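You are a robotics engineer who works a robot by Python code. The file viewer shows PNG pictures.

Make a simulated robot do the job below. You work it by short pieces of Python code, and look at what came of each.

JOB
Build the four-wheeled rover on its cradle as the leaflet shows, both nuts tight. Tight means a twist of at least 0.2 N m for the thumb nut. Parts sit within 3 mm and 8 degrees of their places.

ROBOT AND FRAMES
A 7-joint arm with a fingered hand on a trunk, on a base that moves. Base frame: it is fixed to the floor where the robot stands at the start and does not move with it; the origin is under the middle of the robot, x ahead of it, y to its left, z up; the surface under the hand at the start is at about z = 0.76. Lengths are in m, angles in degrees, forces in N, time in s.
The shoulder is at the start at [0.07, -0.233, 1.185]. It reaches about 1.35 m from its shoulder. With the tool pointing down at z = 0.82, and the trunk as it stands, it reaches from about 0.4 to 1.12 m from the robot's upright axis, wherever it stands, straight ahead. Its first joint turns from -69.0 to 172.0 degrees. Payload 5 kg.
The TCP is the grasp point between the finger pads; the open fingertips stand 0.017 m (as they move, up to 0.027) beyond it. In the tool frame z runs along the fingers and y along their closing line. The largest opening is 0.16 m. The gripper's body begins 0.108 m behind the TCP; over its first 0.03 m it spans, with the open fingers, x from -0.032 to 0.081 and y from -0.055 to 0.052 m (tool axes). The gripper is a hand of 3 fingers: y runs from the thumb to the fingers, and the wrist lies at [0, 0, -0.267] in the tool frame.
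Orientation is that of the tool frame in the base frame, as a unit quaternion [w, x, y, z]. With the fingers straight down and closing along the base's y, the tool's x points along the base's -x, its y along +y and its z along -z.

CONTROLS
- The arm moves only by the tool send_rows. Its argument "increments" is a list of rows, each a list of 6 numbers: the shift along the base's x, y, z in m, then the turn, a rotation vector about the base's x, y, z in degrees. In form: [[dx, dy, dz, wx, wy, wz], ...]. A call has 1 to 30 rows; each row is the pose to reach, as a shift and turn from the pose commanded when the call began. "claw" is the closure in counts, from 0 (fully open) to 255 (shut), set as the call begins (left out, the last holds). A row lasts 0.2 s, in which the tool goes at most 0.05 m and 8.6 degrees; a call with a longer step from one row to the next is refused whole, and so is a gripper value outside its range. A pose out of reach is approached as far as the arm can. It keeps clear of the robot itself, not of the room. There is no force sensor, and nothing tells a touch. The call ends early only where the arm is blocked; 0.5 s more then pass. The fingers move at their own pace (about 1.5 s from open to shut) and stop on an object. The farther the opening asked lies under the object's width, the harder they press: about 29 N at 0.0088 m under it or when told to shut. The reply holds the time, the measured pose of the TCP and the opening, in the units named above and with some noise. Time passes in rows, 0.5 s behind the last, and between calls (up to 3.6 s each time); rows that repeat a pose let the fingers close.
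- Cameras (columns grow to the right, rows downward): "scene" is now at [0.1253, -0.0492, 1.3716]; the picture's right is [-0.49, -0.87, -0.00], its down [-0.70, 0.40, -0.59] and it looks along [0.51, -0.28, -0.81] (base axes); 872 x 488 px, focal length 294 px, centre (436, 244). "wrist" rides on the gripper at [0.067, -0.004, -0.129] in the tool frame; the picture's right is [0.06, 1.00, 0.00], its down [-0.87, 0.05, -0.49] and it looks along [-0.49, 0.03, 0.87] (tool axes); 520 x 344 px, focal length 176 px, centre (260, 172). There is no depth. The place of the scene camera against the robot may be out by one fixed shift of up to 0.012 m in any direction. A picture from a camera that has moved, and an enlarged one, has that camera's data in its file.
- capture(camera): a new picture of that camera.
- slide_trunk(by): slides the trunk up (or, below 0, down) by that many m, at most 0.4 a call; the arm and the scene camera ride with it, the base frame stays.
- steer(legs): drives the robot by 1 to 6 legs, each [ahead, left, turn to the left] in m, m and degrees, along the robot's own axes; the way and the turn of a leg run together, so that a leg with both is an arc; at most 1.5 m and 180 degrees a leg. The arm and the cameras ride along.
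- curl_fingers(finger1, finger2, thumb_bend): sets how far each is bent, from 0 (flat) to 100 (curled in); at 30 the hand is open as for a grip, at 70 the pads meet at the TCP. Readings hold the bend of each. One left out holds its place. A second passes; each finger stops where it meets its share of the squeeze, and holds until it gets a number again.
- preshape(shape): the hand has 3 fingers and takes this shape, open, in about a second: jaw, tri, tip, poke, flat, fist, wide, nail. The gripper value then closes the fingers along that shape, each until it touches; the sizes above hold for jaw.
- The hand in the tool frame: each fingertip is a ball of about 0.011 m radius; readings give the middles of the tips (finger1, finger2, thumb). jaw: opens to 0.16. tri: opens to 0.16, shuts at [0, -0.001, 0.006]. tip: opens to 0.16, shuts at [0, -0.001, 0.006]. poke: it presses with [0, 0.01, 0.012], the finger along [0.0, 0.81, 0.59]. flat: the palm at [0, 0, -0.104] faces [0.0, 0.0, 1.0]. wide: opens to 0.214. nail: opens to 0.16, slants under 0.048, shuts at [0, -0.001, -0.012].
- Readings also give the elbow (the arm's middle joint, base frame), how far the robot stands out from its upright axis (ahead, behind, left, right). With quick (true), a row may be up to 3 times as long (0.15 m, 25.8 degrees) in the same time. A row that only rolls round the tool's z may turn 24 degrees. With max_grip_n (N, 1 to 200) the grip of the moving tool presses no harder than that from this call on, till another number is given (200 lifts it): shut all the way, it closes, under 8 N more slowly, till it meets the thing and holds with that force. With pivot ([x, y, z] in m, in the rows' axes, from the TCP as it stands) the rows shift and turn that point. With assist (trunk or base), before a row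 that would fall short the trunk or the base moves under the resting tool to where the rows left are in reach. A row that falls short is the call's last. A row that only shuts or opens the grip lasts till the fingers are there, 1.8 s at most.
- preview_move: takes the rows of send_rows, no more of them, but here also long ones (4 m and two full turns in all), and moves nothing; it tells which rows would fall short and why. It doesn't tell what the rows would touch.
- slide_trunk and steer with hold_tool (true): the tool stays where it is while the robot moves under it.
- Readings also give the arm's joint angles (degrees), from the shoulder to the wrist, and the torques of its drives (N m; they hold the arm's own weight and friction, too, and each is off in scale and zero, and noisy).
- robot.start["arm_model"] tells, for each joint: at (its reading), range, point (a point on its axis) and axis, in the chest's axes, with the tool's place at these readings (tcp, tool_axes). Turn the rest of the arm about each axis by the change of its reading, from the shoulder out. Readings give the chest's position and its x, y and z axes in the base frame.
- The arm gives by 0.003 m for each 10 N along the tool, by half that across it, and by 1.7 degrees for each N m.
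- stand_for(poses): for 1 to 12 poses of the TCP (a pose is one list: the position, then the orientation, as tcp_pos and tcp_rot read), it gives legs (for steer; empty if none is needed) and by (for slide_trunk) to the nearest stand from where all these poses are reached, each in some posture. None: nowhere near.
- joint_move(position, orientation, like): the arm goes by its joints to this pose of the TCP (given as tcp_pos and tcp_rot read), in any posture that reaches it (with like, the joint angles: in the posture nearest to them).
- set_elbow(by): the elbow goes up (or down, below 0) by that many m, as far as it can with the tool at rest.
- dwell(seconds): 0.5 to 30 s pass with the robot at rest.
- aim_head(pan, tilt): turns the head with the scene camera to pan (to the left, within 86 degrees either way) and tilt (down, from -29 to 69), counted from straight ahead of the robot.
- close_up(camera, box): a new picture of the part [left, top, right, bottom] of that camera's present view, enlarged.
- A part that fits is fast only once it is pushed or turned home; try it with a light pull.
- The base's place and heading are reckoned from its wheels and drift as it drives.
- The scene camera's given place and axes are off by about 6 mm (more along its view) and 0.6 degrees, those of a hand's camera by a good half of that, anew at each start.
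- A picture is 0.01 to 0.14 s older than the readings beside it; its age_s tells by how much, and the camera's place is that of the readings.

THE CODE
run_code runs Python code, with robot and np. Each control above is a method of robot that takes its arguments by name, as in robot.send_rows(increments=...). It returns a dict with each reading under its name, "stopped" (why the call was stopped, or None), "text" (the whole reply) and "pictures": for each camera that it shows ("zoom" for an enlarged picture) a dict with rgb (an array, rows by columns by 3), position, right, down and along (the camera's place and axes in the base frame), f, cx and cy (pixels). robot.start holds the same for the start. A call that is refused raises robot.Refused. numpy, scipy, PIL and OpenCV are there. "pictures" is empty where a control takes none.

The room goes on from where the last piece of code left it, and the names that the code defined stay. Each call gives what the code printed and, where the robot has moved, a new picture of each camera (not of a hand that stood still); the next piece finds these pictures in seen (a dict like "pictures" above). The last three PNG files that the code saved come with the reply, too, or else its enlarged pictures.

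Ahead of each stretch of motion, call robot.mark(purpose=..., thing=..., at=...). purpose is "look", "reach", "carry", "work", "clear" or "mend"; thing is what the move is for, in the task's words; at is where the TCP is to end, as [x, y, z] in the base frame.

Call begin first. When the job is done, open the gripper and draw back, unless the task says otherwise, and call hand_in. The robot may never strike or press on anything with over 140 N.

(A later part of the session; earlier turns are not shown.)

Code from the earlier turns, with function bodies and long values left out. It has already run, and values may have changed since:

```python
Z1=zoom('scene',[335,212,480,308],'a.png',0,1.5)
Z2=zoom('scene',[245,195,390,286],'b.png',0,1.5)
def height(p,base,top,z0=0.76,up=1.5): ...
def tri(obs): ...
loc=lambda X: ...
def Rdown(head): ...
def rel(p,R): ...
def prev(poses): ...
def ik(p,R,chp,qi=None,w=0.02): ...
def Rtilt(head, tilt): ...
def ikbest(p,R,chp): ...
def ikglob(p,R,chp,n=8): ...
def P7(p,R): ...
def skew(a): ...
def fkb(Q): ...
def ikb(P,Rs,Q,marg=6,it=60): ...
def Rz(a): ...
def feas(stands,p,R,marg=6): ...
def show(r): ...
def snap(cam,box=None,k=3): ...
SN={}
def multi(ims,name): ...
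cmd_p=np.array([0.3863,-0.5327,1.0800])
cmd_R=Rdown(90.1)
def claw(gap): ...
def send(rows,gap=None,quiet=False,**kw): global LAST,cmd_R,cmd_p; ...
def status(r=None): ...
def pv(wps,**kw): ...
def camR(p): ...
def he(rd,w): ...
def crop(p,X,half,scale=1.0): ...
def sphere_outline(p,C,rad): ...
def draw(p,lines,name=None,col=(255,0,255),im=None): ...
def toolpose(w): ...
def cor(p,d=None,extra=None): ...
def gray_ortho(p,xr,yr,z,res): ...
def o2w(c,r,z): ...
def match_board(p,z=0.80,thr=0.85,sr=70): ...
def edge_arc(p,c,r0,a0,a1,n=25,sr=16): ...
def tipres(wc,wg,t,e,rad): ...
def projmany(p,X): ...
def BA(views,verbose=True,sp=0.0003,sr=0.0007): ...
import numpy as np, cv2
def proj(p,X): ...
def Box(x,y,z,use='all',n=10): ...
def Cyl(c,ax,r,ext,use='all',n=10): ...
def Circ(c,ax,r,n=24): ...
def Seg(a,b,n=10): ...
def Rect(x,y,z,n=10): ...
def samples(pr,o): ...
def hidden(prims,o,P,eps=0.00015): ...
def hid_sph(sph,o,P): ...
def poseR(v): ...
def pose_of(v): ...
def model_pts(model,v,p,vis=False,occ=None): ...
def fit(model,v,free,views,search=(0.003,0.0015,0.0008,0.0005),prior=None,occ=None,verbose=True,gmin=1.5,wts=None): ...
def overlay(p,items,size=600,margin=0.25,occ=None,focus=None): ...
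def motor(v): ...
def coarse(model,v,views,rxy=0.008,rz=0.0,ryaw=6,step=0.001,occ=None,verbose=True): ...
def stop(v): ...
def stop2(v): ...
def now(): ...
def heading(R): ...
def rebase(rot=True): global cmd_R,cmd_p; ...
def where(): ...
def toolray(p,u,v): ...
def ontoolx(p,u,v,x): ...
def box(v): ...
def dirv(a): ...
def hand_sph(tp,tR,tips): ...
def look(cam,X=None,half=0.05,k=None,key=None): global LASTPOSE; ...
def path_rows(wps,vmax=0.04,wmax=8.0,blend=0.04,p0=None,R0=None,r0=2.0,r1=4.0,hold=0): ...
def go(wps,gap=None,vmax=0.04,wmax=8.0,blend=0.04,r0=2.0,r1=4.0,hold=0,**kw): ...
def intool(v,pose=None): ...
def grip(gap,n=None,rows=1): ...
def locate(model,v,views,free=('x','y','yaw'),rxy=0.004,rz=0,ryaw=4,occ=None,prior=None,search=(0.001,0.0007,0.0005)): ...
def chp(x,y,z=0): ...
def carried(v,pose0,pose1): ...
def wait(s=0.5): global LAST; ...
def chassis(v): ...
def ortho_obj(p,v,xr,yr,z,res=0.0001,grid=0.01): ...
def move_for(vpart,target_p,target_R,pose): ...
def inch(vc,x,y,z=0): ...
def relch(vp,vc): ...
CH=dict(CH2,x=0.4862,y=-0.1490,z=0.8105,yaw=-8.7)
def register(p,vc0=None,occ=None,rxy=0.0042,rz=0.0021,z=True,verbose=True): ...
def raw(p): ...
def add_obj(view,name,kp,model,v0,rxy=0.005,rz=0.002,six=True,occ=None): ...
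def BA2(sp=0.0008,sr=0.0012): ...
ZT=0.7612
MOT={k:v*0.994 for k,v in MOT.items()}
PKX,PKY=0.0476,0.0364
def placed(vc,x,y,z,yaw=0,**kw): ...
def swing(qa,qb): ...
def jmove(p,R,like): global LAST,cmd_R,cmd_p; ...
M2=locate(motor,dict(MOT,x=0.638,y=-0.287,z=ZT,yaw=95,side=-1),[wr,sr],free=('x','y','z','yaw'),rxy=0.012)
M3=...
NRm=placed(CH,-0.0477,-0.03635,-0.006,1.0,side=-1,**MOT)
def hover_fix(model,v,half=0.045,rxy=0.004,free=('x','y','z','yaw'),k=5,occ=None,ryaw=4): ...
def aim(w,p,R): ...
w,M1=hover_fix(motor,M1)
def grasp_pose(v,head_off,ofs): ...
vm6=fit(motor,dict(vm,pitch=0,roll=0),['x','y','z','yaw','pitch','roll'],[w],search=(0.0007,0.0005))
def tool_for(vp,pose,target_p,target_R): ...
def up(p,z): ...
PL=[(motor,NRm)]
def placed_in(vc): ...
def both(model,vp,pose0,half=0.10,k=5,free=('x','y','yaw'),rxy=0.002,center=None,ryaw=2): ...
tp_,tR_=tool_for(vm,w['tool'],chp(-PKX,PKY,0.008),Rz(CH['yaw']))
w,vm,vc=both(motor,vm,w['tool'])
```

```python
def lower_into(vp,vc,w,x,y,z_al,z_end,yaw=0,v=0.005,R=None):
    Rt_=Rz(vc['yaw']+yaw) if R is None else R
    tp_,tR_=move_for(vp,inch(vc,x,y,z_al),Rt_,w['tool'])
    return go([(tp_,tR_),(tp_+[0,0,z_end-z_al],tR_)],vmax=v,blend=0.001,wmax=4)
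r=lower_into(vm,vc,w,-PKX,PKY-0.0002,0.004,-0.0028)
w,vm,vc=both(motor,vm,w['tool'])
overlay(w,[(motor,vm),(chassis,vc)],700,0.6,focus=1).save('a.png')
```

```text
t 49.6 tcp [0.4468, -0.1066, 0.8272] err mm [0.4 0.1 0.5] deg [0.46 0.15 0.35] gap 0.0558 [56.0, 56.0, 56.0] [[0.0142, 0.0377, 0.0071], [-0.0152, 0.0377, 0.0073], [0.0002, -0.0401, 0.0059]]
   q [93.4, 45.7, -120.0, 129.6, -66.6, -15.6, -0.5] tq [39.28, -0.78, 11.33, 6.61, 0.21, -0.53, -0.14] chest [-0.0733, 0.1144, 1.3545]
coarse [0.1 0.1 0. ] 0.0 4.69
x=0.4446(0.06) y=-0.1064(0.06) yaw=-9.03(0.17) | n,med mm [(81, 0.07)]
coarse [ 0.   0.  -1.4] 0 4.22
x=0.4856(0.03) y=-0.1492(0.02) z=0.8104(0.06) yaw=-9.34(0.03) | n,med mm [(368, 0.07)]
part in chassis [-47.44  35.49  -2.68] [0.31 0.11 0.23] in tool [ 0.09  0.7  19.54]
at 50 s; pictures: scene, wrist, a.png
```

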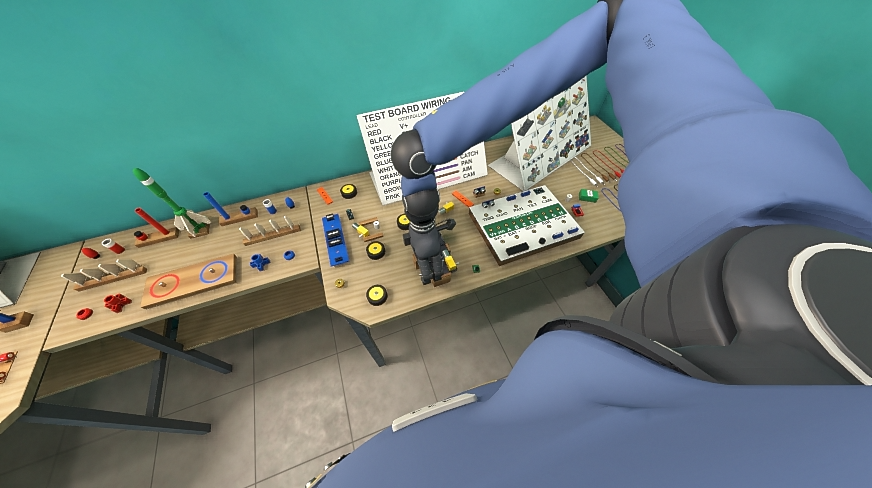

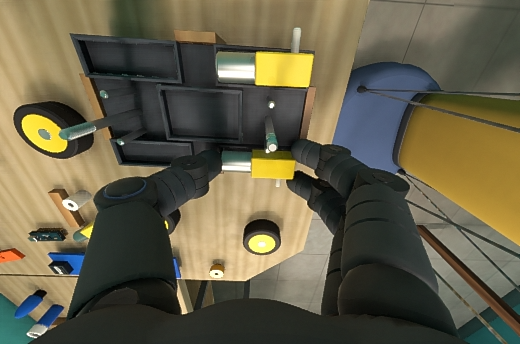

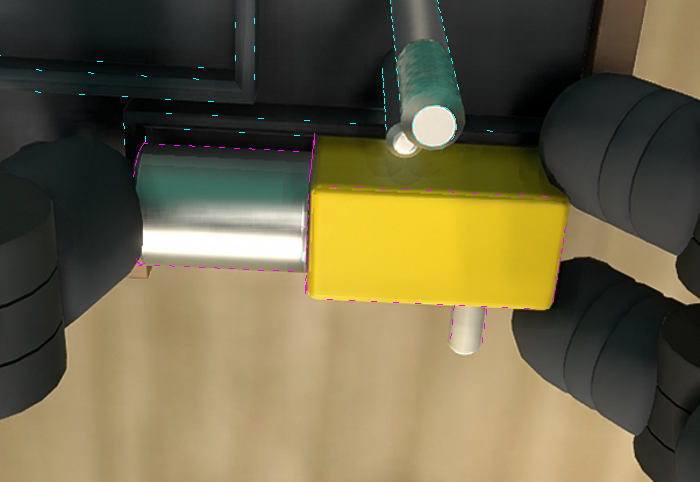

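```python
robot.mark(purpose='clear',thing='motor',at=[float(x) for x in cmd_p+[0,0,0.06]])
r=grip(0.072)
PL.append((motor,placed(CH,-PKX,PKY,-0.006,side=1,**MOT)))
wl=look('wrist',[[0.70,-0.02,0.77],[0.78,0.02,0.77]],0.06,k=6,key='w12')
s11=cor(SN['s11']); s1=cor(SN['s1'])
z2=register(cor(dict(Z1,cam='scene')),vc0=dict(CH,yaw=-8.7),rxy=0.008,z=False); 
Z2r=dict(Z2,cam='scene',cor=True); Z2r.update({k:z2[k] for k in ['position','right','down','along']})
# undo the yaw that register added (the chassis had not yet turned)
dR=Rz(0.45); c0=pose_of(CH)[0]
Z2r['position']=c0+dR@(Z2r['position']-c0)
for k in ['right','down','along']: Z2r[k]=dR@Z2r[k]
M3=locate(motor,M3,[s11],rxy=0.004)
STR=[]
for x,y in [(0.653,-0.023),(0.722,-0.033)]:
    v=dict(x=x,y=y,z=ZT,yaw=-9,L=0.012,W=0.063,H=0.009)
    v=coarse(box,v,[s11],rxy=0.005,ryaw=2); v=fit(box,v,['x','y','yaw','L','W','H'],[s11],search=(0.002,0.0015,0.001),occ=[(motor,M3)]); STR.append(v)
def tube(v): return [Cyl((0,0,0),2,v['r'],(0,v['H']),n=10),Circ((0,0,v['H']),2,v['ri'],16)]
S1=coarse(tube,dict(x=0.683,y=-0.049,z=ZT,r=0.009,H=0.025,ri=0.0035),[s11],rxy=0.005,ryaw=0); S1=fit(tube,S1,['x','y','r','H','ri'],[s11],search=(0.002,0.0015,0.001))
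its=[(box,STR[0]),(box,STR[1]),(motor,M3),(tube,S1)]
multi([overlay(p,its,520,0.2) for p in (s11,wl,Z2r)],'a.png')
```

```text
t 50.7 tcp [0.4472, -0.1066, 0.8269] err mm [0.8 0.1 0.2] deg [ 0.45 -0.02  0.35] gap 0.0718 [52.0, 52.0, 52.0] [[0.0151, 0.0472, 0.007], [-0.0154, 0.0463, 0.0067], [-0.0001, -0.0479, 0.0045]]
   q [93.4, 45.7, -120.0, 129.6, -66.6, -15.7, -0.5] tq [38.95, -0.86, 11.5, 7.28, 0.18, -0.32, -0.17] chest [-0.0732, 0.1144, 1.3545]
x=0.4845(0.04) y=-0.1491(0.03) yaw=-8.81(0.03) | n,med mm [(483, 0.11)]
coarse [0.2 0.2 0. ] 2.0 4.27
x=0.7030(0.11) y=0.0017(0.07) yaw=21.47(0.19) | n,med mm [(124, 0.14)]
coarse [ 3. -1.  0.] 0.0 3.96
x=0.6564(0.27) y=-0.0243(0.10) yaw=-8.80(0.42) L=0.0138(0.33) W=0.0636(0.18) H=0.0090(0.39) | n,med mm [(83, 0.11)]
coarse [ 3. -2.  0.] -2.0 3.56
x=0.7256(0.32) y=-0.0350(0.13) yaw=-8.84(0.50) L=0.0139(0.33) W=0.0640(0.24) H=0.0090(0.41) | n,med mm [(66, 0.07)]
coarse [ 5. -3.  0.] 0 3.4
x=0.6891(0.73) y=-0.0519(0.18) r=0.0089(0.09) H=0.0256(0.88) ri=0.0031(0.23) | n,med mm [(74, 0.13)]
at 51 s; pictures: scene, wrist, a.png
```

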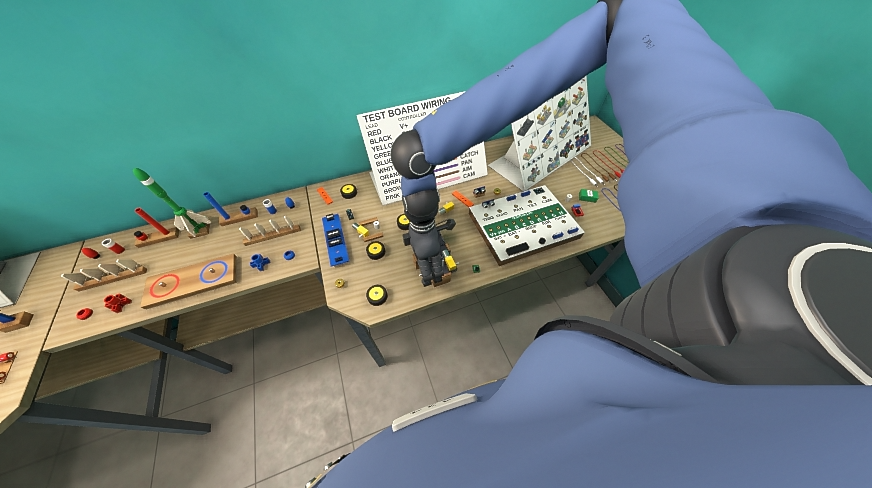

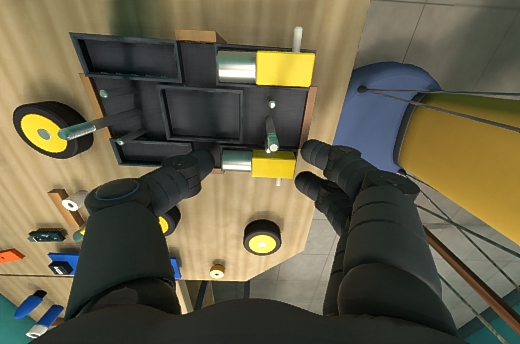

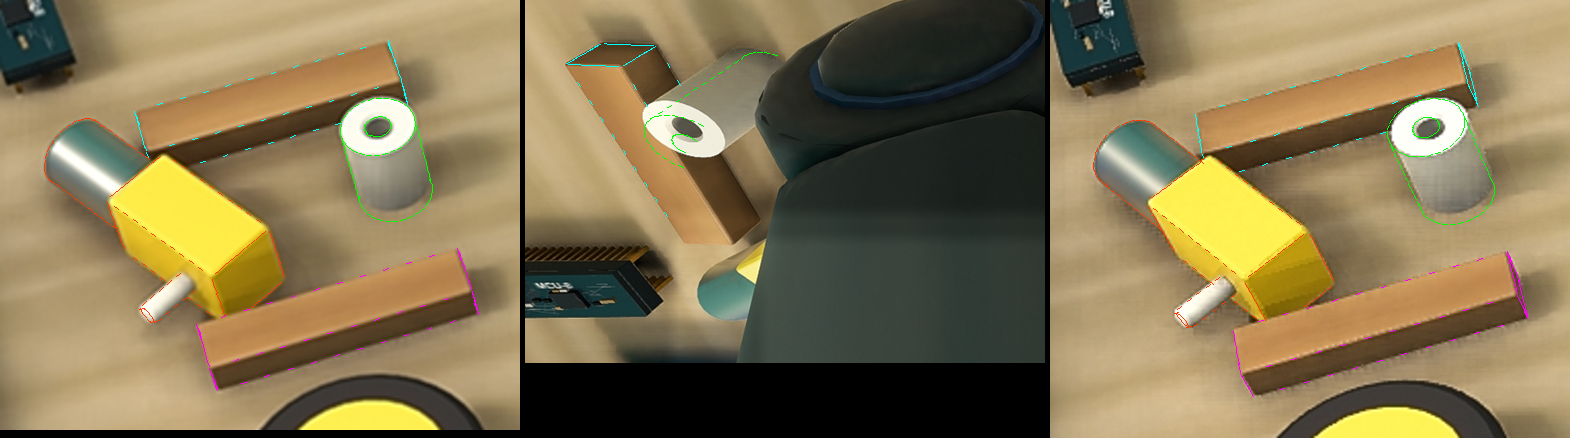

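```python
M2.update(x=0.6432,y=-0.2905,z=ZT,yaw=96.6)
T=np.array([M2['x'],M2['y'],0.803]); R2=Rdown(M2['yaw'])
wps=[(cmd_p+[0,0,0.025],cmd_R,0.025),(up(cmd_p,0.915),cmd_R),(up(T,0.905)+[-0.03,0.03,0],Rdown(105)),(up(T,0.84),R2),(T,R2,0.025)]
robot.mark(purpose='reach',thing='motor',at=[M2['x'],M2['y'],0.781])
r=go(wps,gap=0.074,blend=0.025)
w,M2=hover_fix(motor,M2)
s=look('scene',chp(0,0),0.1); sr=register(s,z=False,occ=PL)
v=fit(motor,PL[1][1],['x','y','z','yaw'],[sr],search=(0.001,0.0006),occ=[(chassis,CH)],prior=dict(x=0.0007,y=0.0007)); print('NL',*relch(v,CH))
multi([overlay(w,[(motor,M2)],600,0.8),overlay(sr,PL,500,0.4)],'a.png')
```

```text
t 54.6 tcp [0.6431, -0.2914, 0.8027] err mm [-0.1 -0.9 -0.3] deg [ 0.11  0.12 -0.06] gap 0.0733 [52.0, 52.0, 52.0] [[0.0151, 0.0472, 0.007], [-0.0154, 0.0463, 0.0067], [0.0001, -0.0484, 0.0055]]
   q [92.5, 53.1, -117.5, 99.9, -64.6, -2.9, 39.1] tq [43.5, -1.38, 14.71, 3.5, 0.22, -0.31, -0.17] chest [-0.0721, 0.113, 1.3552]
coarse [ 0.2 -1.2 -0.7] 0.0 4.4
x=0.6433(0.13) y=-0.2917(0.05) z=0.7609(0.31) yaw=96.19(0.17) | n,med mm [(112, 0.09)]
in tool mm [-0.11 -2.06 42.92] tool-cmd [-0.22  0.75  0.79]
x=0.4856(0.05) y=-0.1491(0.04) yaw=-9.31(0.04) | n,med mm [(415, 0.12)]
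x=0.4446(0.58) y=-0.1056(0.28) z=0.8062(1.08) yaw=-9.16(0.20) | n,med mm [(107, 0.16)]
NL [-47.59  36.4   -5.3 ] [0.12 0.   0.  ]
at 55 s; pictures: scene, wrist, a.png
```

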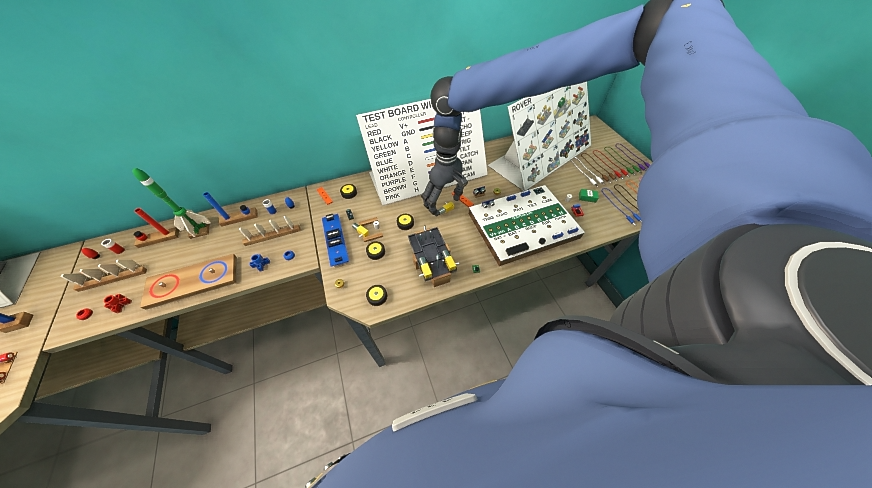

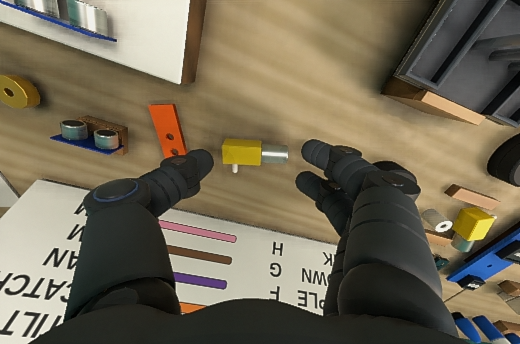

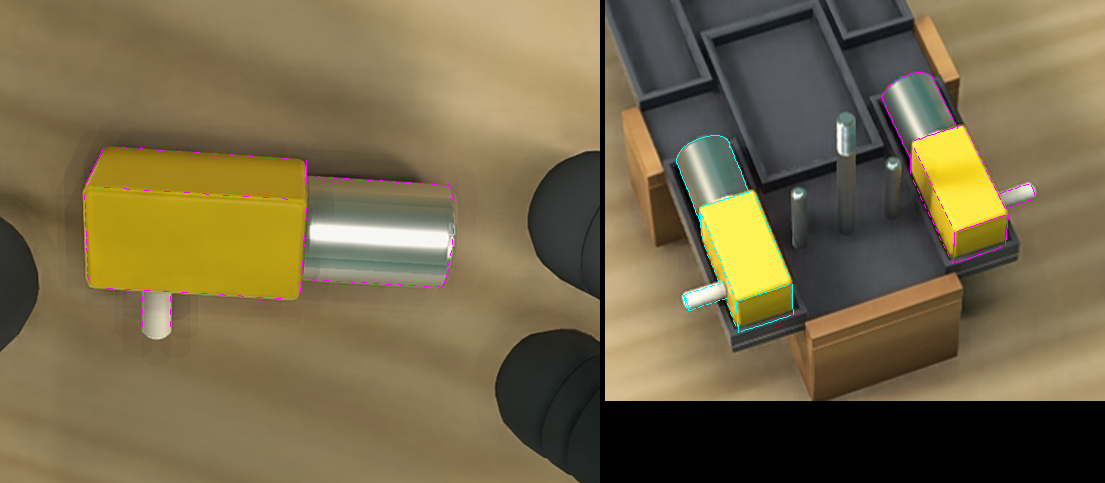

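```python
tp_,tR_=aim(w,*grasp_pose(M2,0,[0,0.0008,0.0213]))
r=go([(tp_,tR_)],vmax=0.012)
r=grip(0.053,15)
w=look('wrist',pose_of(M2)[0]+[0,0,0.008],0.045,k=6)
vm=locate(motor,M2,[w],free=('x','y','z','yaw'),rxy=0.003,rz=0.0014)
vm6=fit(motor,dict(vm,pitch=0,roll=0),['x','y','z','yaw','pitch','roll'],[w],search=(0.0007,0.0005))
print(intool(vm,w['tool'])[0],intool(vm6,w['tool'])[0])
overlay(w,[(motor,vm)],700,0.8).save('a.png')
```

```text
t 56.0 tcp [0.6433, -0.2924, 0.7808] err mm [-0.3  0.8 -0.6] deg [0.17 0.15 0.24] gap 0.0733 [52.0, 52.0, 52.0] [[0.0151, 0.0472, 0.007], [-0.0154, 0.0463, 0.0067], [0.0001, -0.0484, 0.0055]]
   q [90.6, 52.7, -117.6, 98.5, -63.1, -3.7, 38.2] tq [43.46, -0.33, 14.21, 3.28, 0.21, -0.21, -0.16] chest [-0.0722, 0.113, 1.3552]
t 57.5 tcp [0.6433, -0.2924, 0.7807] err mm [-0.3  0.8 -0.7] deg [0.17 0.15 0.24] gap 0.0545 [56.0, 56.0, 57.0] [[0.0151, 0.0377, 0.0062], [-0.015, 0.0374, 0.006], [0.0001, -0.0395, 0.0044]]
   q [90.6, 52.8, -117.6, 98.5, -63.1, -3.7, 38.2] tq [43.91, 0.05, 14.24, 3.61, 0.05, -0.23, -0.13] chest [-0.0721, 0.113, 1.3552]
coarse [1.2 1.9 0. ] 0.0 5.04
x=0.6445(0.14) y=-0.2897(0.05) z=0.7613(0.27) yaw=96.18(0.18) | n,med mm [(94, 0.1)]
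x=0.6445(0.16) y=-0.2897(0.10) z=0.7614(0.30) yaw=96.23(0.24) pitch=-0.06(0.44) roll=-0.34(0.38) | n,med mm [(94, 0.1)]
[0.0001 0.0018 0.0204] [0.0001 0.0018 0.0203]
at 58 s; pictures: scene, wrist, a.png
```

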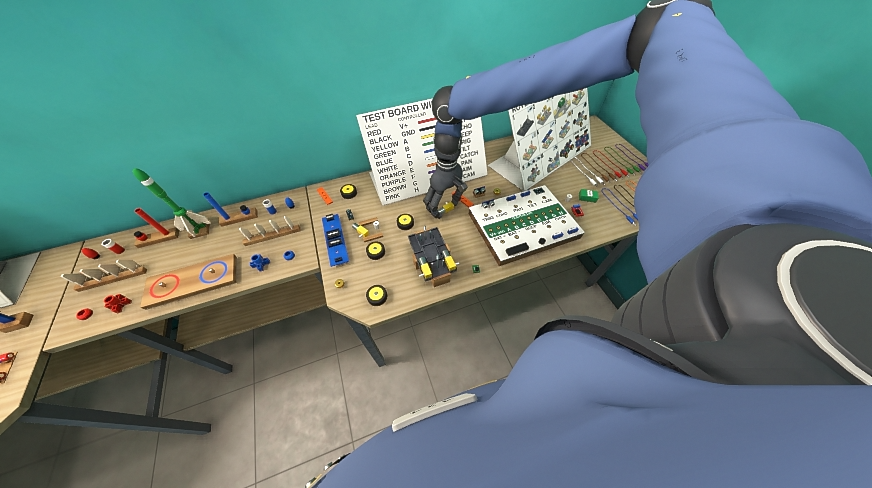

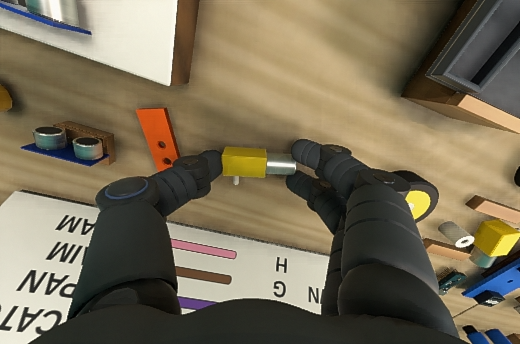

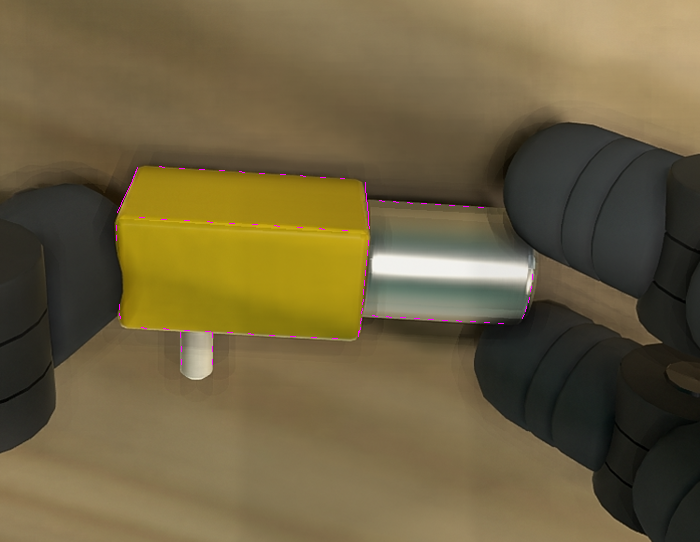

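```python
tp_,tR_=tool_for(vm,w['tool'],chp(PKX,PKY,0.008),Rz(CH['yaw']+180))
robot.mark(purpose='carry',thing='motor',at=[float(x) for x in tp_-[0,0,0.012]])
r=go([(up(cmd_p,0.81),cmd_R,0.025),(up(cmd_p,0.91)+[-0.01,0.02,0],Rdown(115)),(up(tp_,0.92),tR_),(up(tp_,0.87),tR_),(tp_,tR_,0.02)],blend=0.02)
w,vm,vc=both(motor,vm,w['tool'])
vm6=fit(motor,vm,['x','y','z','yaw','pitch','roll'],[w],search=(0.0007,0.0005),occ=[(chassis,vc)]); print(*relch(vm6,vc))
overlay(w,[(motor,vm),(chassis,vc)],800,1.0,focus=1).save('a.png')
```

```text
t 61.1 tcp [0.5403, -0.1207, 0.8388] err mm [-0.1  0.4 -1.1] deg [0.36 0.19 0.01] gap 0.0545 [56.0, 56.0, 57.0] [[0.0145, 0.0388, 0.0065], [-0.015, 0.0374, 0.006], [0.0001, -0.0395, 0.0044]]
   q [95.5, 44.5, -119.3, 118.5, -65.5, -8.0, -10.0] tq [43.99, -1.21, 13.55, 5.01, 0.14, -0.29, -0.13] chest [-0.0722, 0.1148, 1.3607]
coarse [0.1 0.1 0. ] 0.0 4.55
x=0.5367(0.05) y=-0.1199(0.06) yaw=170.74(0.19) | n,med mm [(96, 0.1)]
coarse [-0.7 -0.7 -1.4] 0 3.84
x=0.4848(0.02) y=-0.1498(0.02) z=0.8096(0.07) yaw=-9.38(0.02) | n,med mm [(354, 0.06)]
part in chassis [46.38 37.9   9.76] [-179.88   -0.34   -0.3 ] in tool [ 0.06  1.68 20.36]
x=0.5366(0.11) y=-0.1200(0.16) z=0.8192(0.30) yaw=170.73(0.24) pitch=-0.77(0.41) roll=0.71(0.42) | n,med mm [(94, 0.05)]
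[46.28 37.8   9.58] [-179.89   -0.77    0.71]
at 61 s; pictures: scene, wrist, a.png
```

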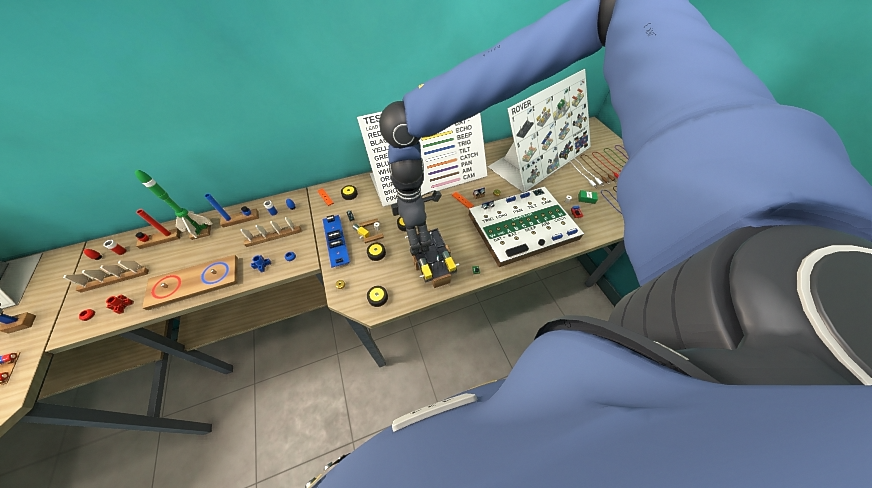

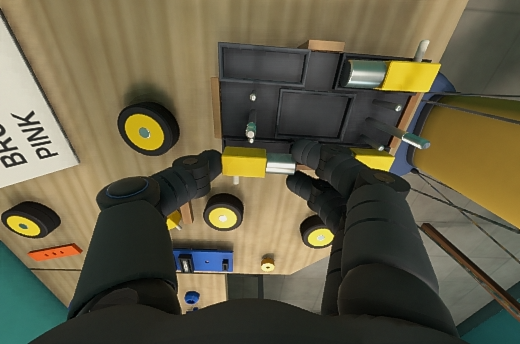

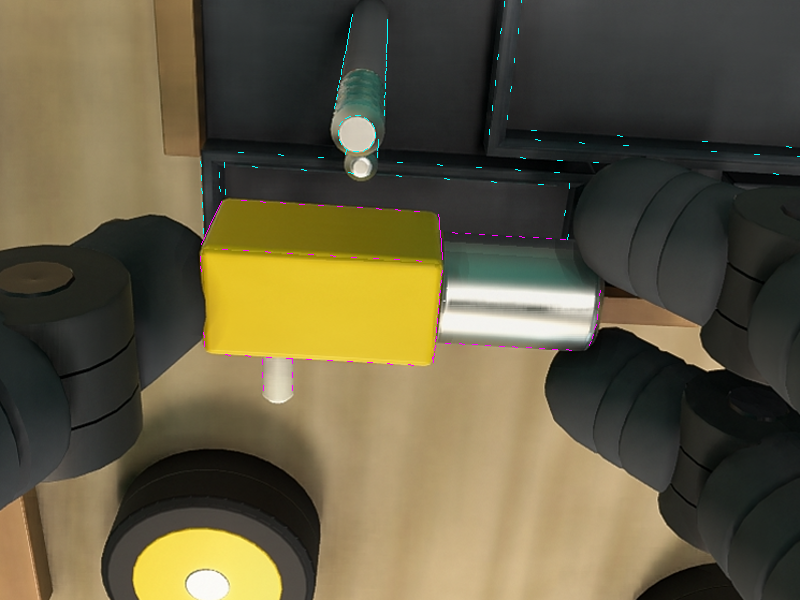

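```python
r=lower_into(vm,vc,w,PKX,PKY,0.004,-0.0028,yaw=180)
w,vm,vc=both(motor,vm,w['tool'])
overlay(w,[(motor,vm),(chassis,vc)],700,0.6,focus=1).save('a.png')
```

```text
t 62.4 tcp [0.5421, -0.1228, 0.8295] err mm [ 0.8 -0.1  2.2] deg [-0.05  0.13  0.13] gap 0.0546 [56.0, 56.0, 57.0] [[0.0145, 0.0388, 0.0065], [-0.015, 0.0374, 0.006], [0.0001, -0.0395, 0.0044]]
   q [94.7, 44.0, -119.7, 117.9, -65.4, -9.4, -10.0] tq [40.43, -0.83, 11.78, 4.08, -0.33, -0.49, -0.11] chest [-0.0726, 0.1152, 1.3608]
coarse [0.1 0.1 0. ] 0.0 4.85
x=0.5389(0.05) y=-0.1218(0.06) yaw=170.91(0.20) | n,med mm [(84, 0.07)]
coarse [ 0.   0.  -0.7] 0 3.71
x=0.4859(0.02) y=-0.1495(0.03) z=0.8113(0.08) yaw=-9.48(0.03) | n,med mm [(315, 0.05)]
part in chassis [47.7  36.09 -1.96] [-179.61    0.16    0.32] in tool [-0.1   1.67 20.36]
at 62 s; pictures: scene, wrist, a.png
```

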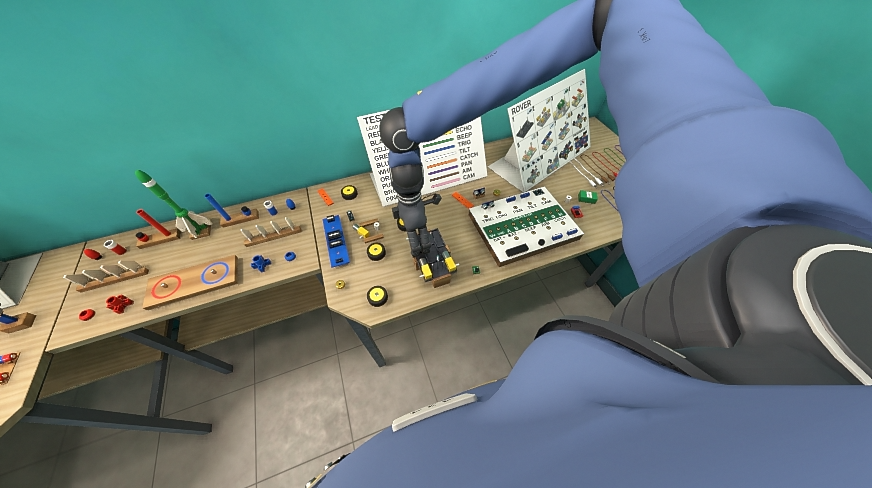

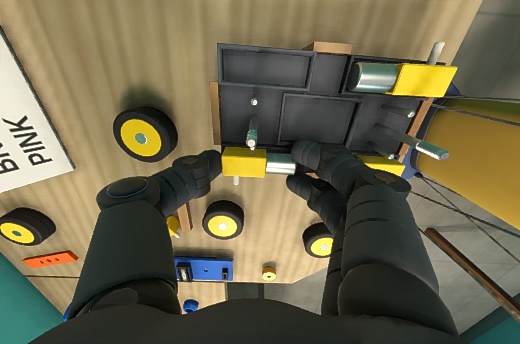

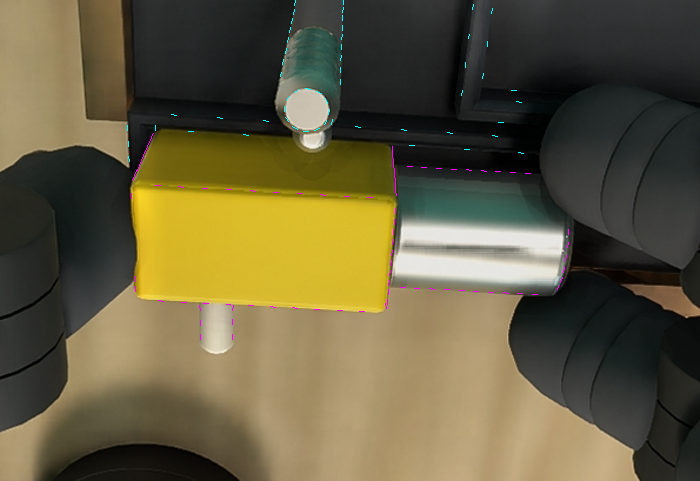

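```python
robot.mark(purpose='clear',thing='motor',at=[float(x) for x in cmd_p+[0,0,0.06]])
r=send([(cmd_p+[0,0,0.0008],cmd_R)],gap=0.069)
PL.append((motor,placed(CH,PKX,PKY,-0.006,180,side=-1,**MOT)))
def m3grip(v):
    p,R=pose_of(v); return p+R@np.array([0.0042,0.0019,0.0215]),Rdown(v['yaw']+77)
T,R2=m3grip(M3)
r=go([(cmd_p+[0,0,0.02],cmd_R,0.025),(up(cmd_p,0.865),cmd_R)],r1=0.5,quiet=True)
robot.mark(purpose='reach',thing='motor',at=[float(x) for x in T])
r=go([(up(cmd_p,0.895)+[0.01,0.025,0],Rdown(165)),(up(T,0.86),R2),(T+[0,0,0.025],R2,0.025)],gap=0.029,r0=0.5,blend=0.025)
w,M3=hover_fix(motor,M3,half=0.07)
overlay(w,[(motor,M3)],1000,2.0).save('a.png')
```

```text
t 63.6 tcp [0.5419, -0.1225, 0.8295] err mm [0.6 0.2 1.4] deg [-0.05  0.13  0.13] gap 0.0696 [52.0, 53.0, 53.0] [[0.0155, 0.0455, 0.0061], [-0.0151, 0.045, 0.0058], [0.0, -0.047, 0.0051]]
   q [94.7, 43.9, -119.6, 117.8, -65.5, -9.3, -10.0] tq [41.0, -1.82, 11.65, 5.16, 0.0, 0.07, -0.1] chest [-0.0724, 0.1151, 1.3608]
t 67.7 tcp [0.7058, 0.005, 0.8082] err mm [-0.4 -0.   0.5] deg [ 0.13 -0.22 -0.2 ] gap 0.0283 [63.0, 63.0, 63.0] [[0.0148, 0.0247, 0.006], [-0.0153, 0.0247, 0.0069], [-0.0002, -0.0263, 0.0057]]
   q [87.0, 27.1, -109.8, 91.3, -68.7, -3.6, 55.7] tq [53.78, 0.95, 14.63, 3.67, 0.19, -0.27, -0.14] chest [-0.0722, 0.1155, 1.367]
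coarse [ 0.2 -0.5  0. ] 0.0 4.44
x=0.7028(0.11) y=0.0012(0.05) z=0.7618(0.32) yaw=21.07(0.15) | n,med mm [(132, 0.11)]
in tool mm [ 3.22 -4.67 46.87] tool-cmd [-0.95  1.11  1.03]
at 68 s; pictures: scene, wrist, a.png
```

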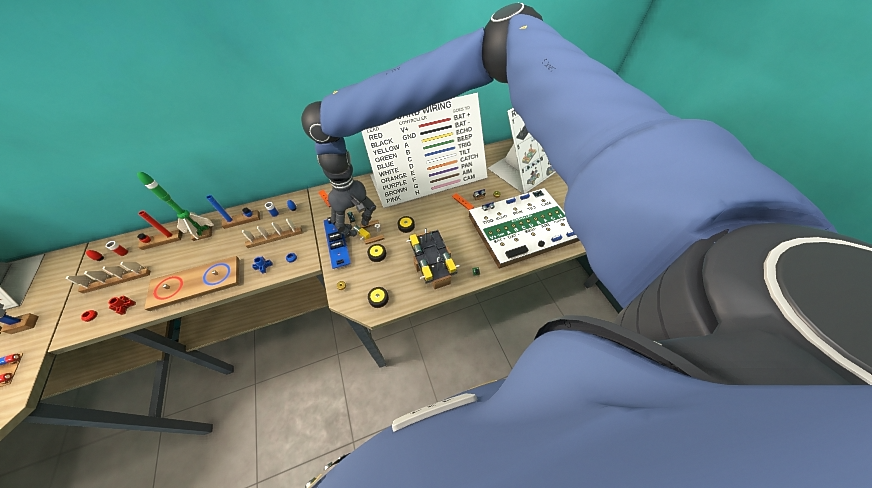

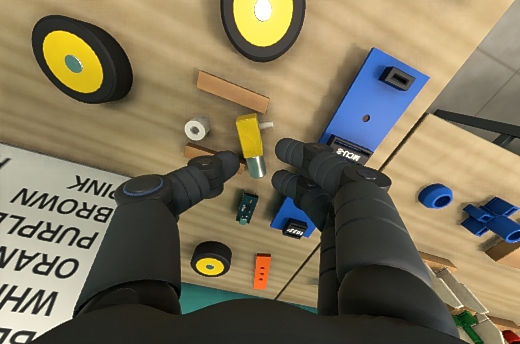

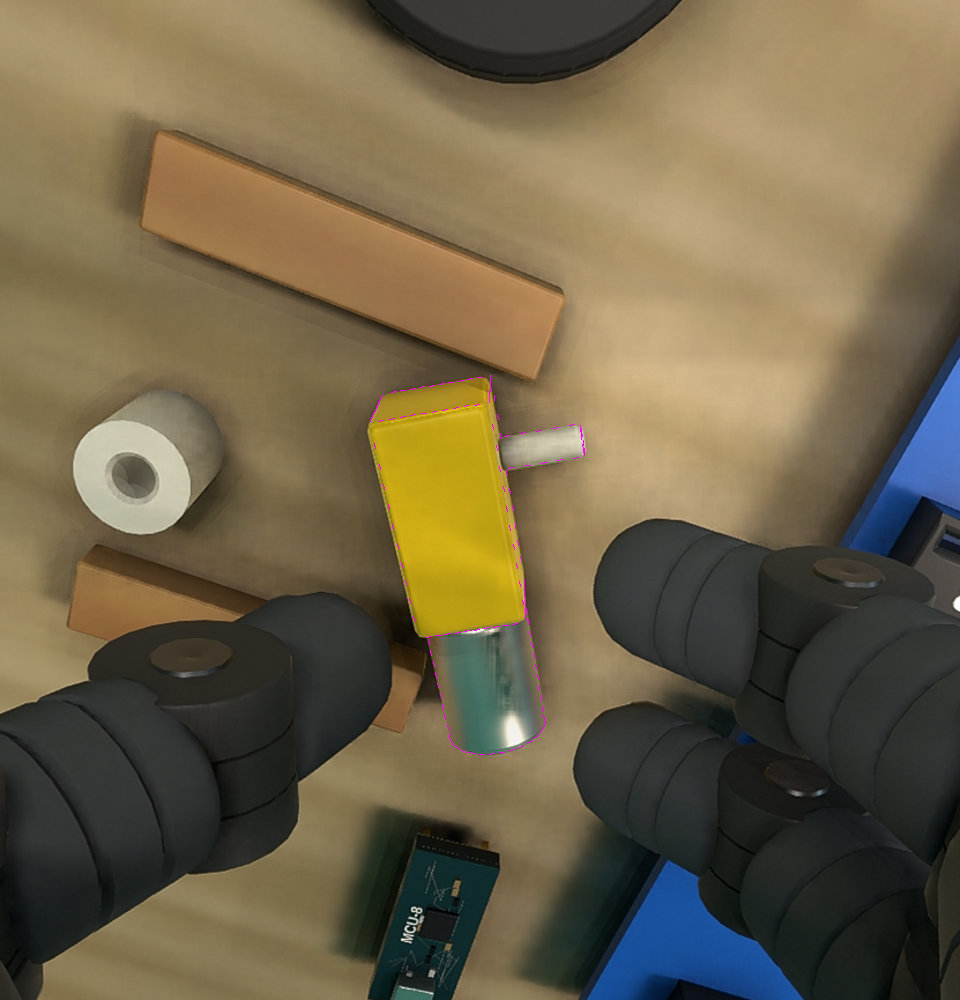

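```python
wfull=look('wrist',None,k=4,key='w13')
tp_,tR_=aim(w,*m3grip(M3))
r=go([(up(tp_,cmd_p[2]-0.006),tR_),(tp_,tR_)],vmax=0.01,blend=0.003)
r=grip(0,10)
w=look('wrist',pose_of(M3)[0]+[0,0,0.008],0.05,k=5)
vm=locate(motor,dict(M3,yaw=M3['yaw']-4),[w],free=('x','y','z','yaw'),rxy=0.004,rz=0.0007,ryaw=8)
print(intool(vm,w['tool'])[0])
overlay(w,[(motor,vm)],700,1.0).save('a.png')
```

```text
t 69.0 tcp [0.7068, 0.0036, 0.7836] err mm [-0.2  0.2  1.3] deg [-0.06 -0.06 -0.06] gap 0.0283 [63.0, 63.0, 63.0] [[0.0148, 0.0247, 0.006], [-0.0153, 0.0247, 0.0069], [-0.0002, -0.0263, 0.0057]]
   q [85.3, 26.4, -110.3, 89.5, -67.8, -4.3, 54.6] tq [55.06, 1.42, 14.52, 4.16, 0.18, -0.3, -0.13] chest [-0.0721, 0.1155, 1.367]
t 69.9 tcp [0.7069, 0.0035, 0.784] err mm [-0.1  0.1  1.7] deg [-0.06 -0.06 -0.06] gap 0.0149 [68.0, 65.0, 65.0] [[0.015, 0.0151, 0.0071], [-0.0154, 0.0193, 0.0075], [-0.0003, -0.0231, 0.0054]]
   q [85.3, 26.5, -110.3, 89.5, -67.8, -4.3, 54.6] tq [53.35, 0.68, 14.52, 3.66, 0.01, -0.2, -0.09] chest [-0.0722, 0.1156, 1.367]
coarse [ 0.9  0.9 -0.7] 0.0 4.84
x=0.7035(0.10) y=0.0022(0.06) z=0.7608(0.25) yaw=16.70(0.14) | n,med mm [(115, 0.1)]
[ 0.0033 -0.0023  0.0221]
at 70 s; pictures: scene, wrist, a.png
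```

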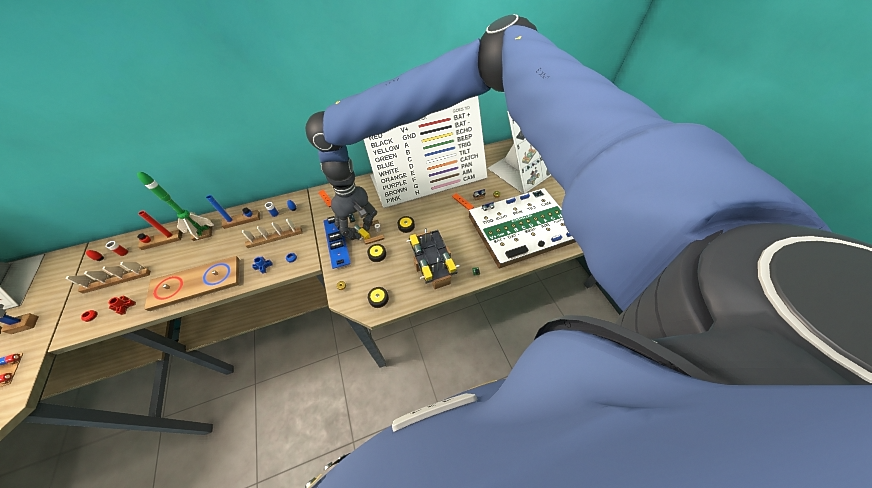

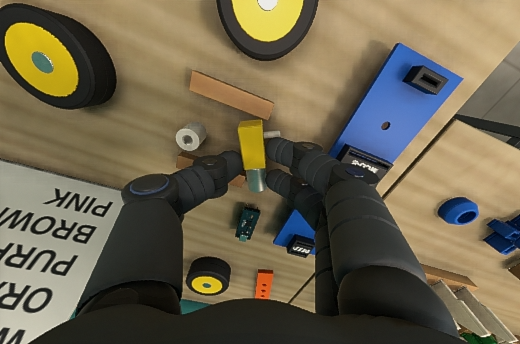

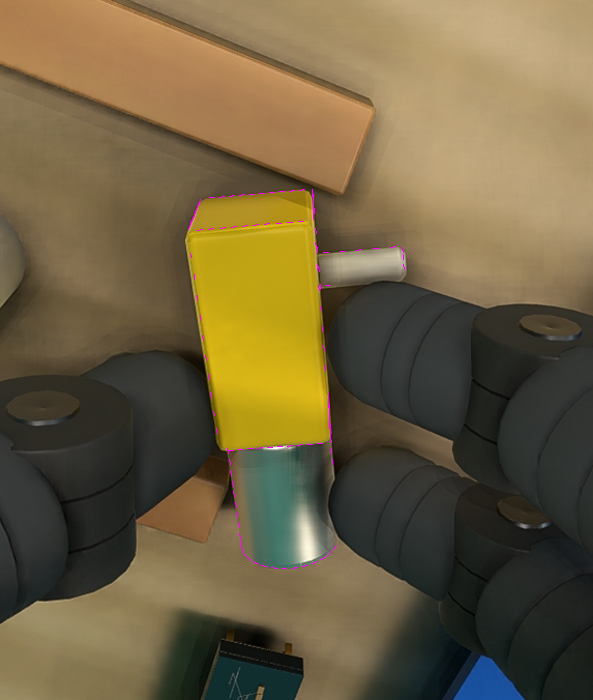

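```python
tp_,tR_=tool_for(vm,w['tool'],np.array([0.635,-0.283,ZT+0.0002]),Rz(100))
robot.mark(purpose='carry',thing='motor',at=[float(x) for x in tp_])
r=go([(up(cmd_p,0.815),cmd_R,0.02),(up(cmd_p,0.85)+[-0.01,-0.03,0],Rdown(106)),(up(tp_,0.85)+[0.005,0.02,0],tR_),(up(tp_,0.805),tR_),(tp_,tR_,0.012)],blend=0.015)
w1_=look('wrist',[0.635,-0.283,0.77],0.045,k=5)
vm=locate(motor,carried(vm,w['tool'],w1_['tool']),[w1_],free=('x','y','z','yaw'),rxy=0.002,rz=0.0007); print(intool(vm,w1_['tool'])[0],vm['pitch'],vm['roll'])
overlay(w1_,[(motor,vm)],600,1.0).save('a.png')
```

```text
t 74.0 tcp [0.6318, -0.2806, 0.7846] err mm [-0.7 -0.9  1.1] deg [ 0.02  0.22 -0.17] gap 0.0152 [68.0, 67.0, 65.0] [[0.0152, 0.0139, 0.0059], [-0.015, 0.0171, 0.0059], [0.0, -0.0212, 0.0059]]
   q [92.0, 51.4, -121.5, 100.2, -60.4, -4.4, -44.0] tq [43.62, -1.59, 14.32, 3.66, 0.11, -0.34, -0.17] chest [-0.0719, 0.1136, 1.3682]
coarse [0.8 0.1 0.7] 0.0 5.02
x=0.6351(0.08) y=-0.2831(0.11) z=0.7627(0.28) yaw=100.21(0.20) | n,med mm [(109, 0.11)]
[ 0.0035 -0.003   0.0212] -0.2343719871326293 0.18478754788996235
at 74 s; pictures: scene, wrist, a.png
```

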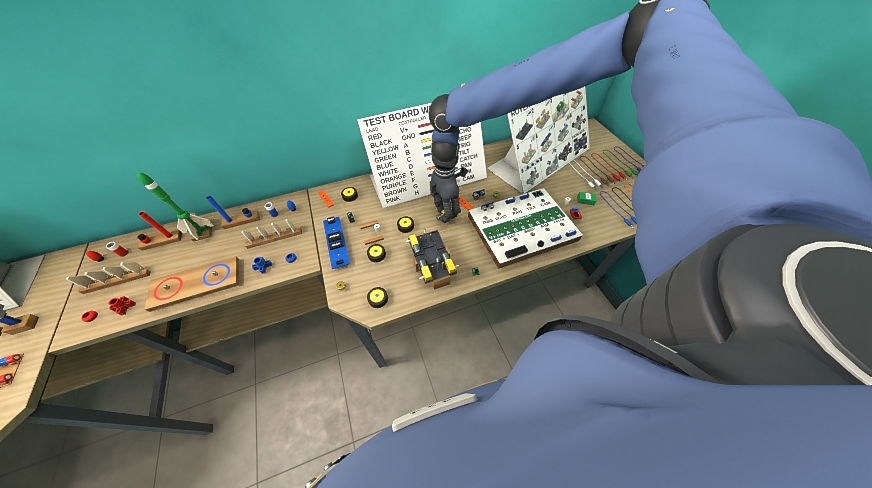

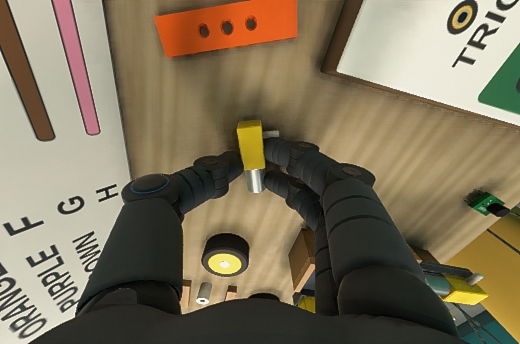

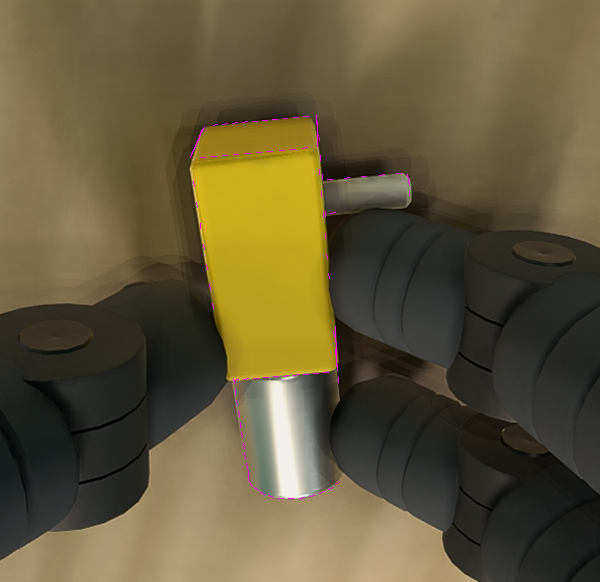

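```python
wb=look('wrist',[[0.665,-0.375,0.765]],0.06,k=5,key='w14')
r=send([(cmd_p-[0,0,0.0007],cmd_R)],gap=0.04,quiet=True)
M3=dict(vm,z=ZT,pitch=0,roll=0)
T=np.array([M3['x'],M3['y'],0.805]); R2=Rdown(M3['yaw'])
robot.mark(purpose='reach',thing='motor',at=[M3['x'],M3['y'],0.782])
r=go([(up(cmd_p,0.807),cmd_R,0.02),(T,R2)],gap=0.074,blend=0.01,r1=3)
w,M3=hover_fix(motor,M3)
overlay(w,[(motor,M3)],500,0.8).save('a.png')
```

```text
t 78.4 tcp [0.6348, -0.2825, 0.8042] err mm [-0.3  0.6 -0.8] deg [-0.01  0.11 -0.11] gap 0.0735 [51.0, 51.0, 52.0] [[0.0153, 0.0485, 0.0068], [-0.0147, 0.0487, 0.007], [-0.0002, -0.0485, 0.0057]]
   q [88.2, 53.9, -112.2, 100.5, -67.0, -5.6, 35.6] tq [42.85, 1.69, 14.56, 4.18, 0.19, -0.25, -0.21] chest [-0.0735, 0.1142, 1.3656]
coarse [ 1.6  0.2 -0.7] 0.0 4.16
x=0.6368(0.13) y=-0.2826(0.05) z=0.7608(0.30) yaw=100.33(0.17) | n,med mm [(122, 0.11)]
in tool mm [-0.64 -0.67 45.05] tool-cmd [0.92 1.06 0.86]
at 78 s; pictures: scene, wrist, a.png
```

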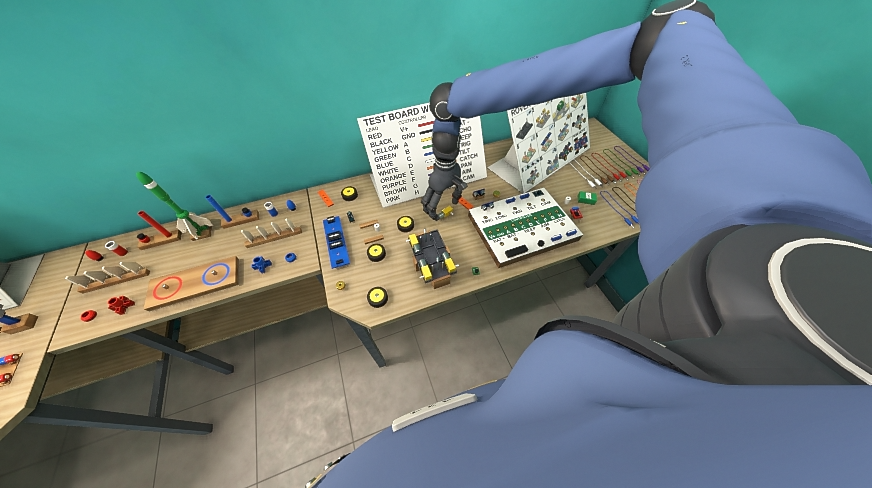

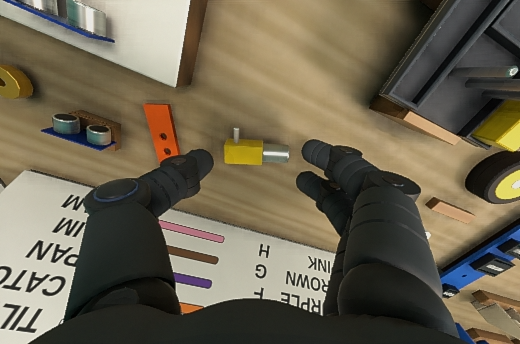

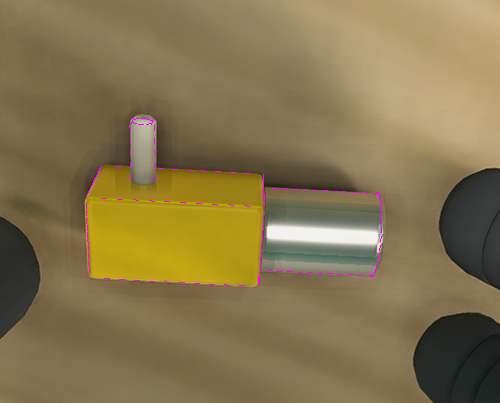

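```python
tp_,tR_=aim(w,*grasp_pose(M3,0,[0,0.0012,0.0218]))
r=go([(tp_,tR_)],vmax=0.012,quiet=True)
r=grip(0.053,15)
w=look('wrist',pose_of(M3)[0]+[0,0,0.008],0.045,k=6)
vm=locate(motor,M3,[w],free=('x','y','z','yaw'),rxy=0.003,rz=0.0014)
pt_,Rr=intool(vm,w['tool']); print(pt_)
overlay(w,[(motor,vm)],500,0.8).save('b.png')
if abs(pt_[0])<0.001 and 0.052<r['finger_gap']<0.058:
    tp_,tR_=tool_for(vm,w['tool'],chp(PKX,-PKY,0.008),Rz(CH['yaw']+180))
    robot.mark(purpose='carry',thing='motor',at=[float(x) for x in tp_-[0,0,0.012]])
    r=go([(up(cmd_p,0.81),cmd_R,0.025),(up(cmd_p,0.875)+[-0.01,0.0,0],Rdown(125)),(up(tp_,0.88)+[0.01,-0.03,0],tR_),(up(tp_,0.865),tR_),(tp_,tR_,0.02)],blend=0.015)
    w,vm,vc=both(motor,vm,w['tool'])
    overlay(w,[(motor,vm),(chassis,vc)],700,1.0,focus=1).save('a.png')
```

```text
t 81.3 tcp [0.6353, -0.2846, 0.7818] err mm [-0.8  0.2  0.1] deg [-0.03  0.05  0.07] gap 0.0543 [56.0, 56.0, 57.0] [[0.0141, 0.0381, 0.0051], [-0.0154, 0.0393, 0.0069], [0.0004, -0.0378, 0.0054]]
   q [86.3, 53.3, -112.4, 98.8, -65.4, -6.2, 33.9] tq [43.65, 2.34, 15.01, 4.75, -0.04, -0.23, -0.03] chest [-0.0735, 0.1141, 1.3656]
coarse [-0.9  1.2 -0.7] 0.0 4.85
x=0.6359(0.15) y=-0.2816(0.06) z=0.7602(0.32) yaw=100.57(0.19) | n,med mm [(100, 0.13)]
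[-0.0002  0.0023  0.0211]
t 84.7 tcp [0.5295, -0.193, 0.8405] err mm [ 0.4  0.4 -0.1] deg [-0.04  0.11 -0.15] gap 0.0542 [56.0, 56.0, 57.0] [[0.0141, 0.0381, 0.0051], [-0.0151, 0.0384, 0.0055], [0.0006, -0.0389, 0.0055]]
   q [92.3, 52.9, -116.0, 118.6, -68.1, -10.3, -17.2] tq [39.72, 0.3, 13.89, 5.37, 0.18, -0.36, -0.14] chest [-0.0739, 0.1133, 1.3711]
coarse [ 0.1 -0.6  0. ] 0.0 5.0
x=0.5275(0.06) y=-0.1916(0.06) yaw=170.14(0.19) | n,med mm [(101, 0.14)]
coarse [ 0.7 -0.7 -0.7] 0 4.29
x=0.4866(0.04) y=-0.1497(0.10) z=0.8109(0.17) yaw=-9.45(0.06) | n,med mm [(138, 0.06)]
part in chassis [ 47.2  -34.65   8.49] [179.59  -0.18  -0.07] in tool [-0.06  1.88 21.06]
at 85 s; pictures: scene, wrist, b.png, a.png
```

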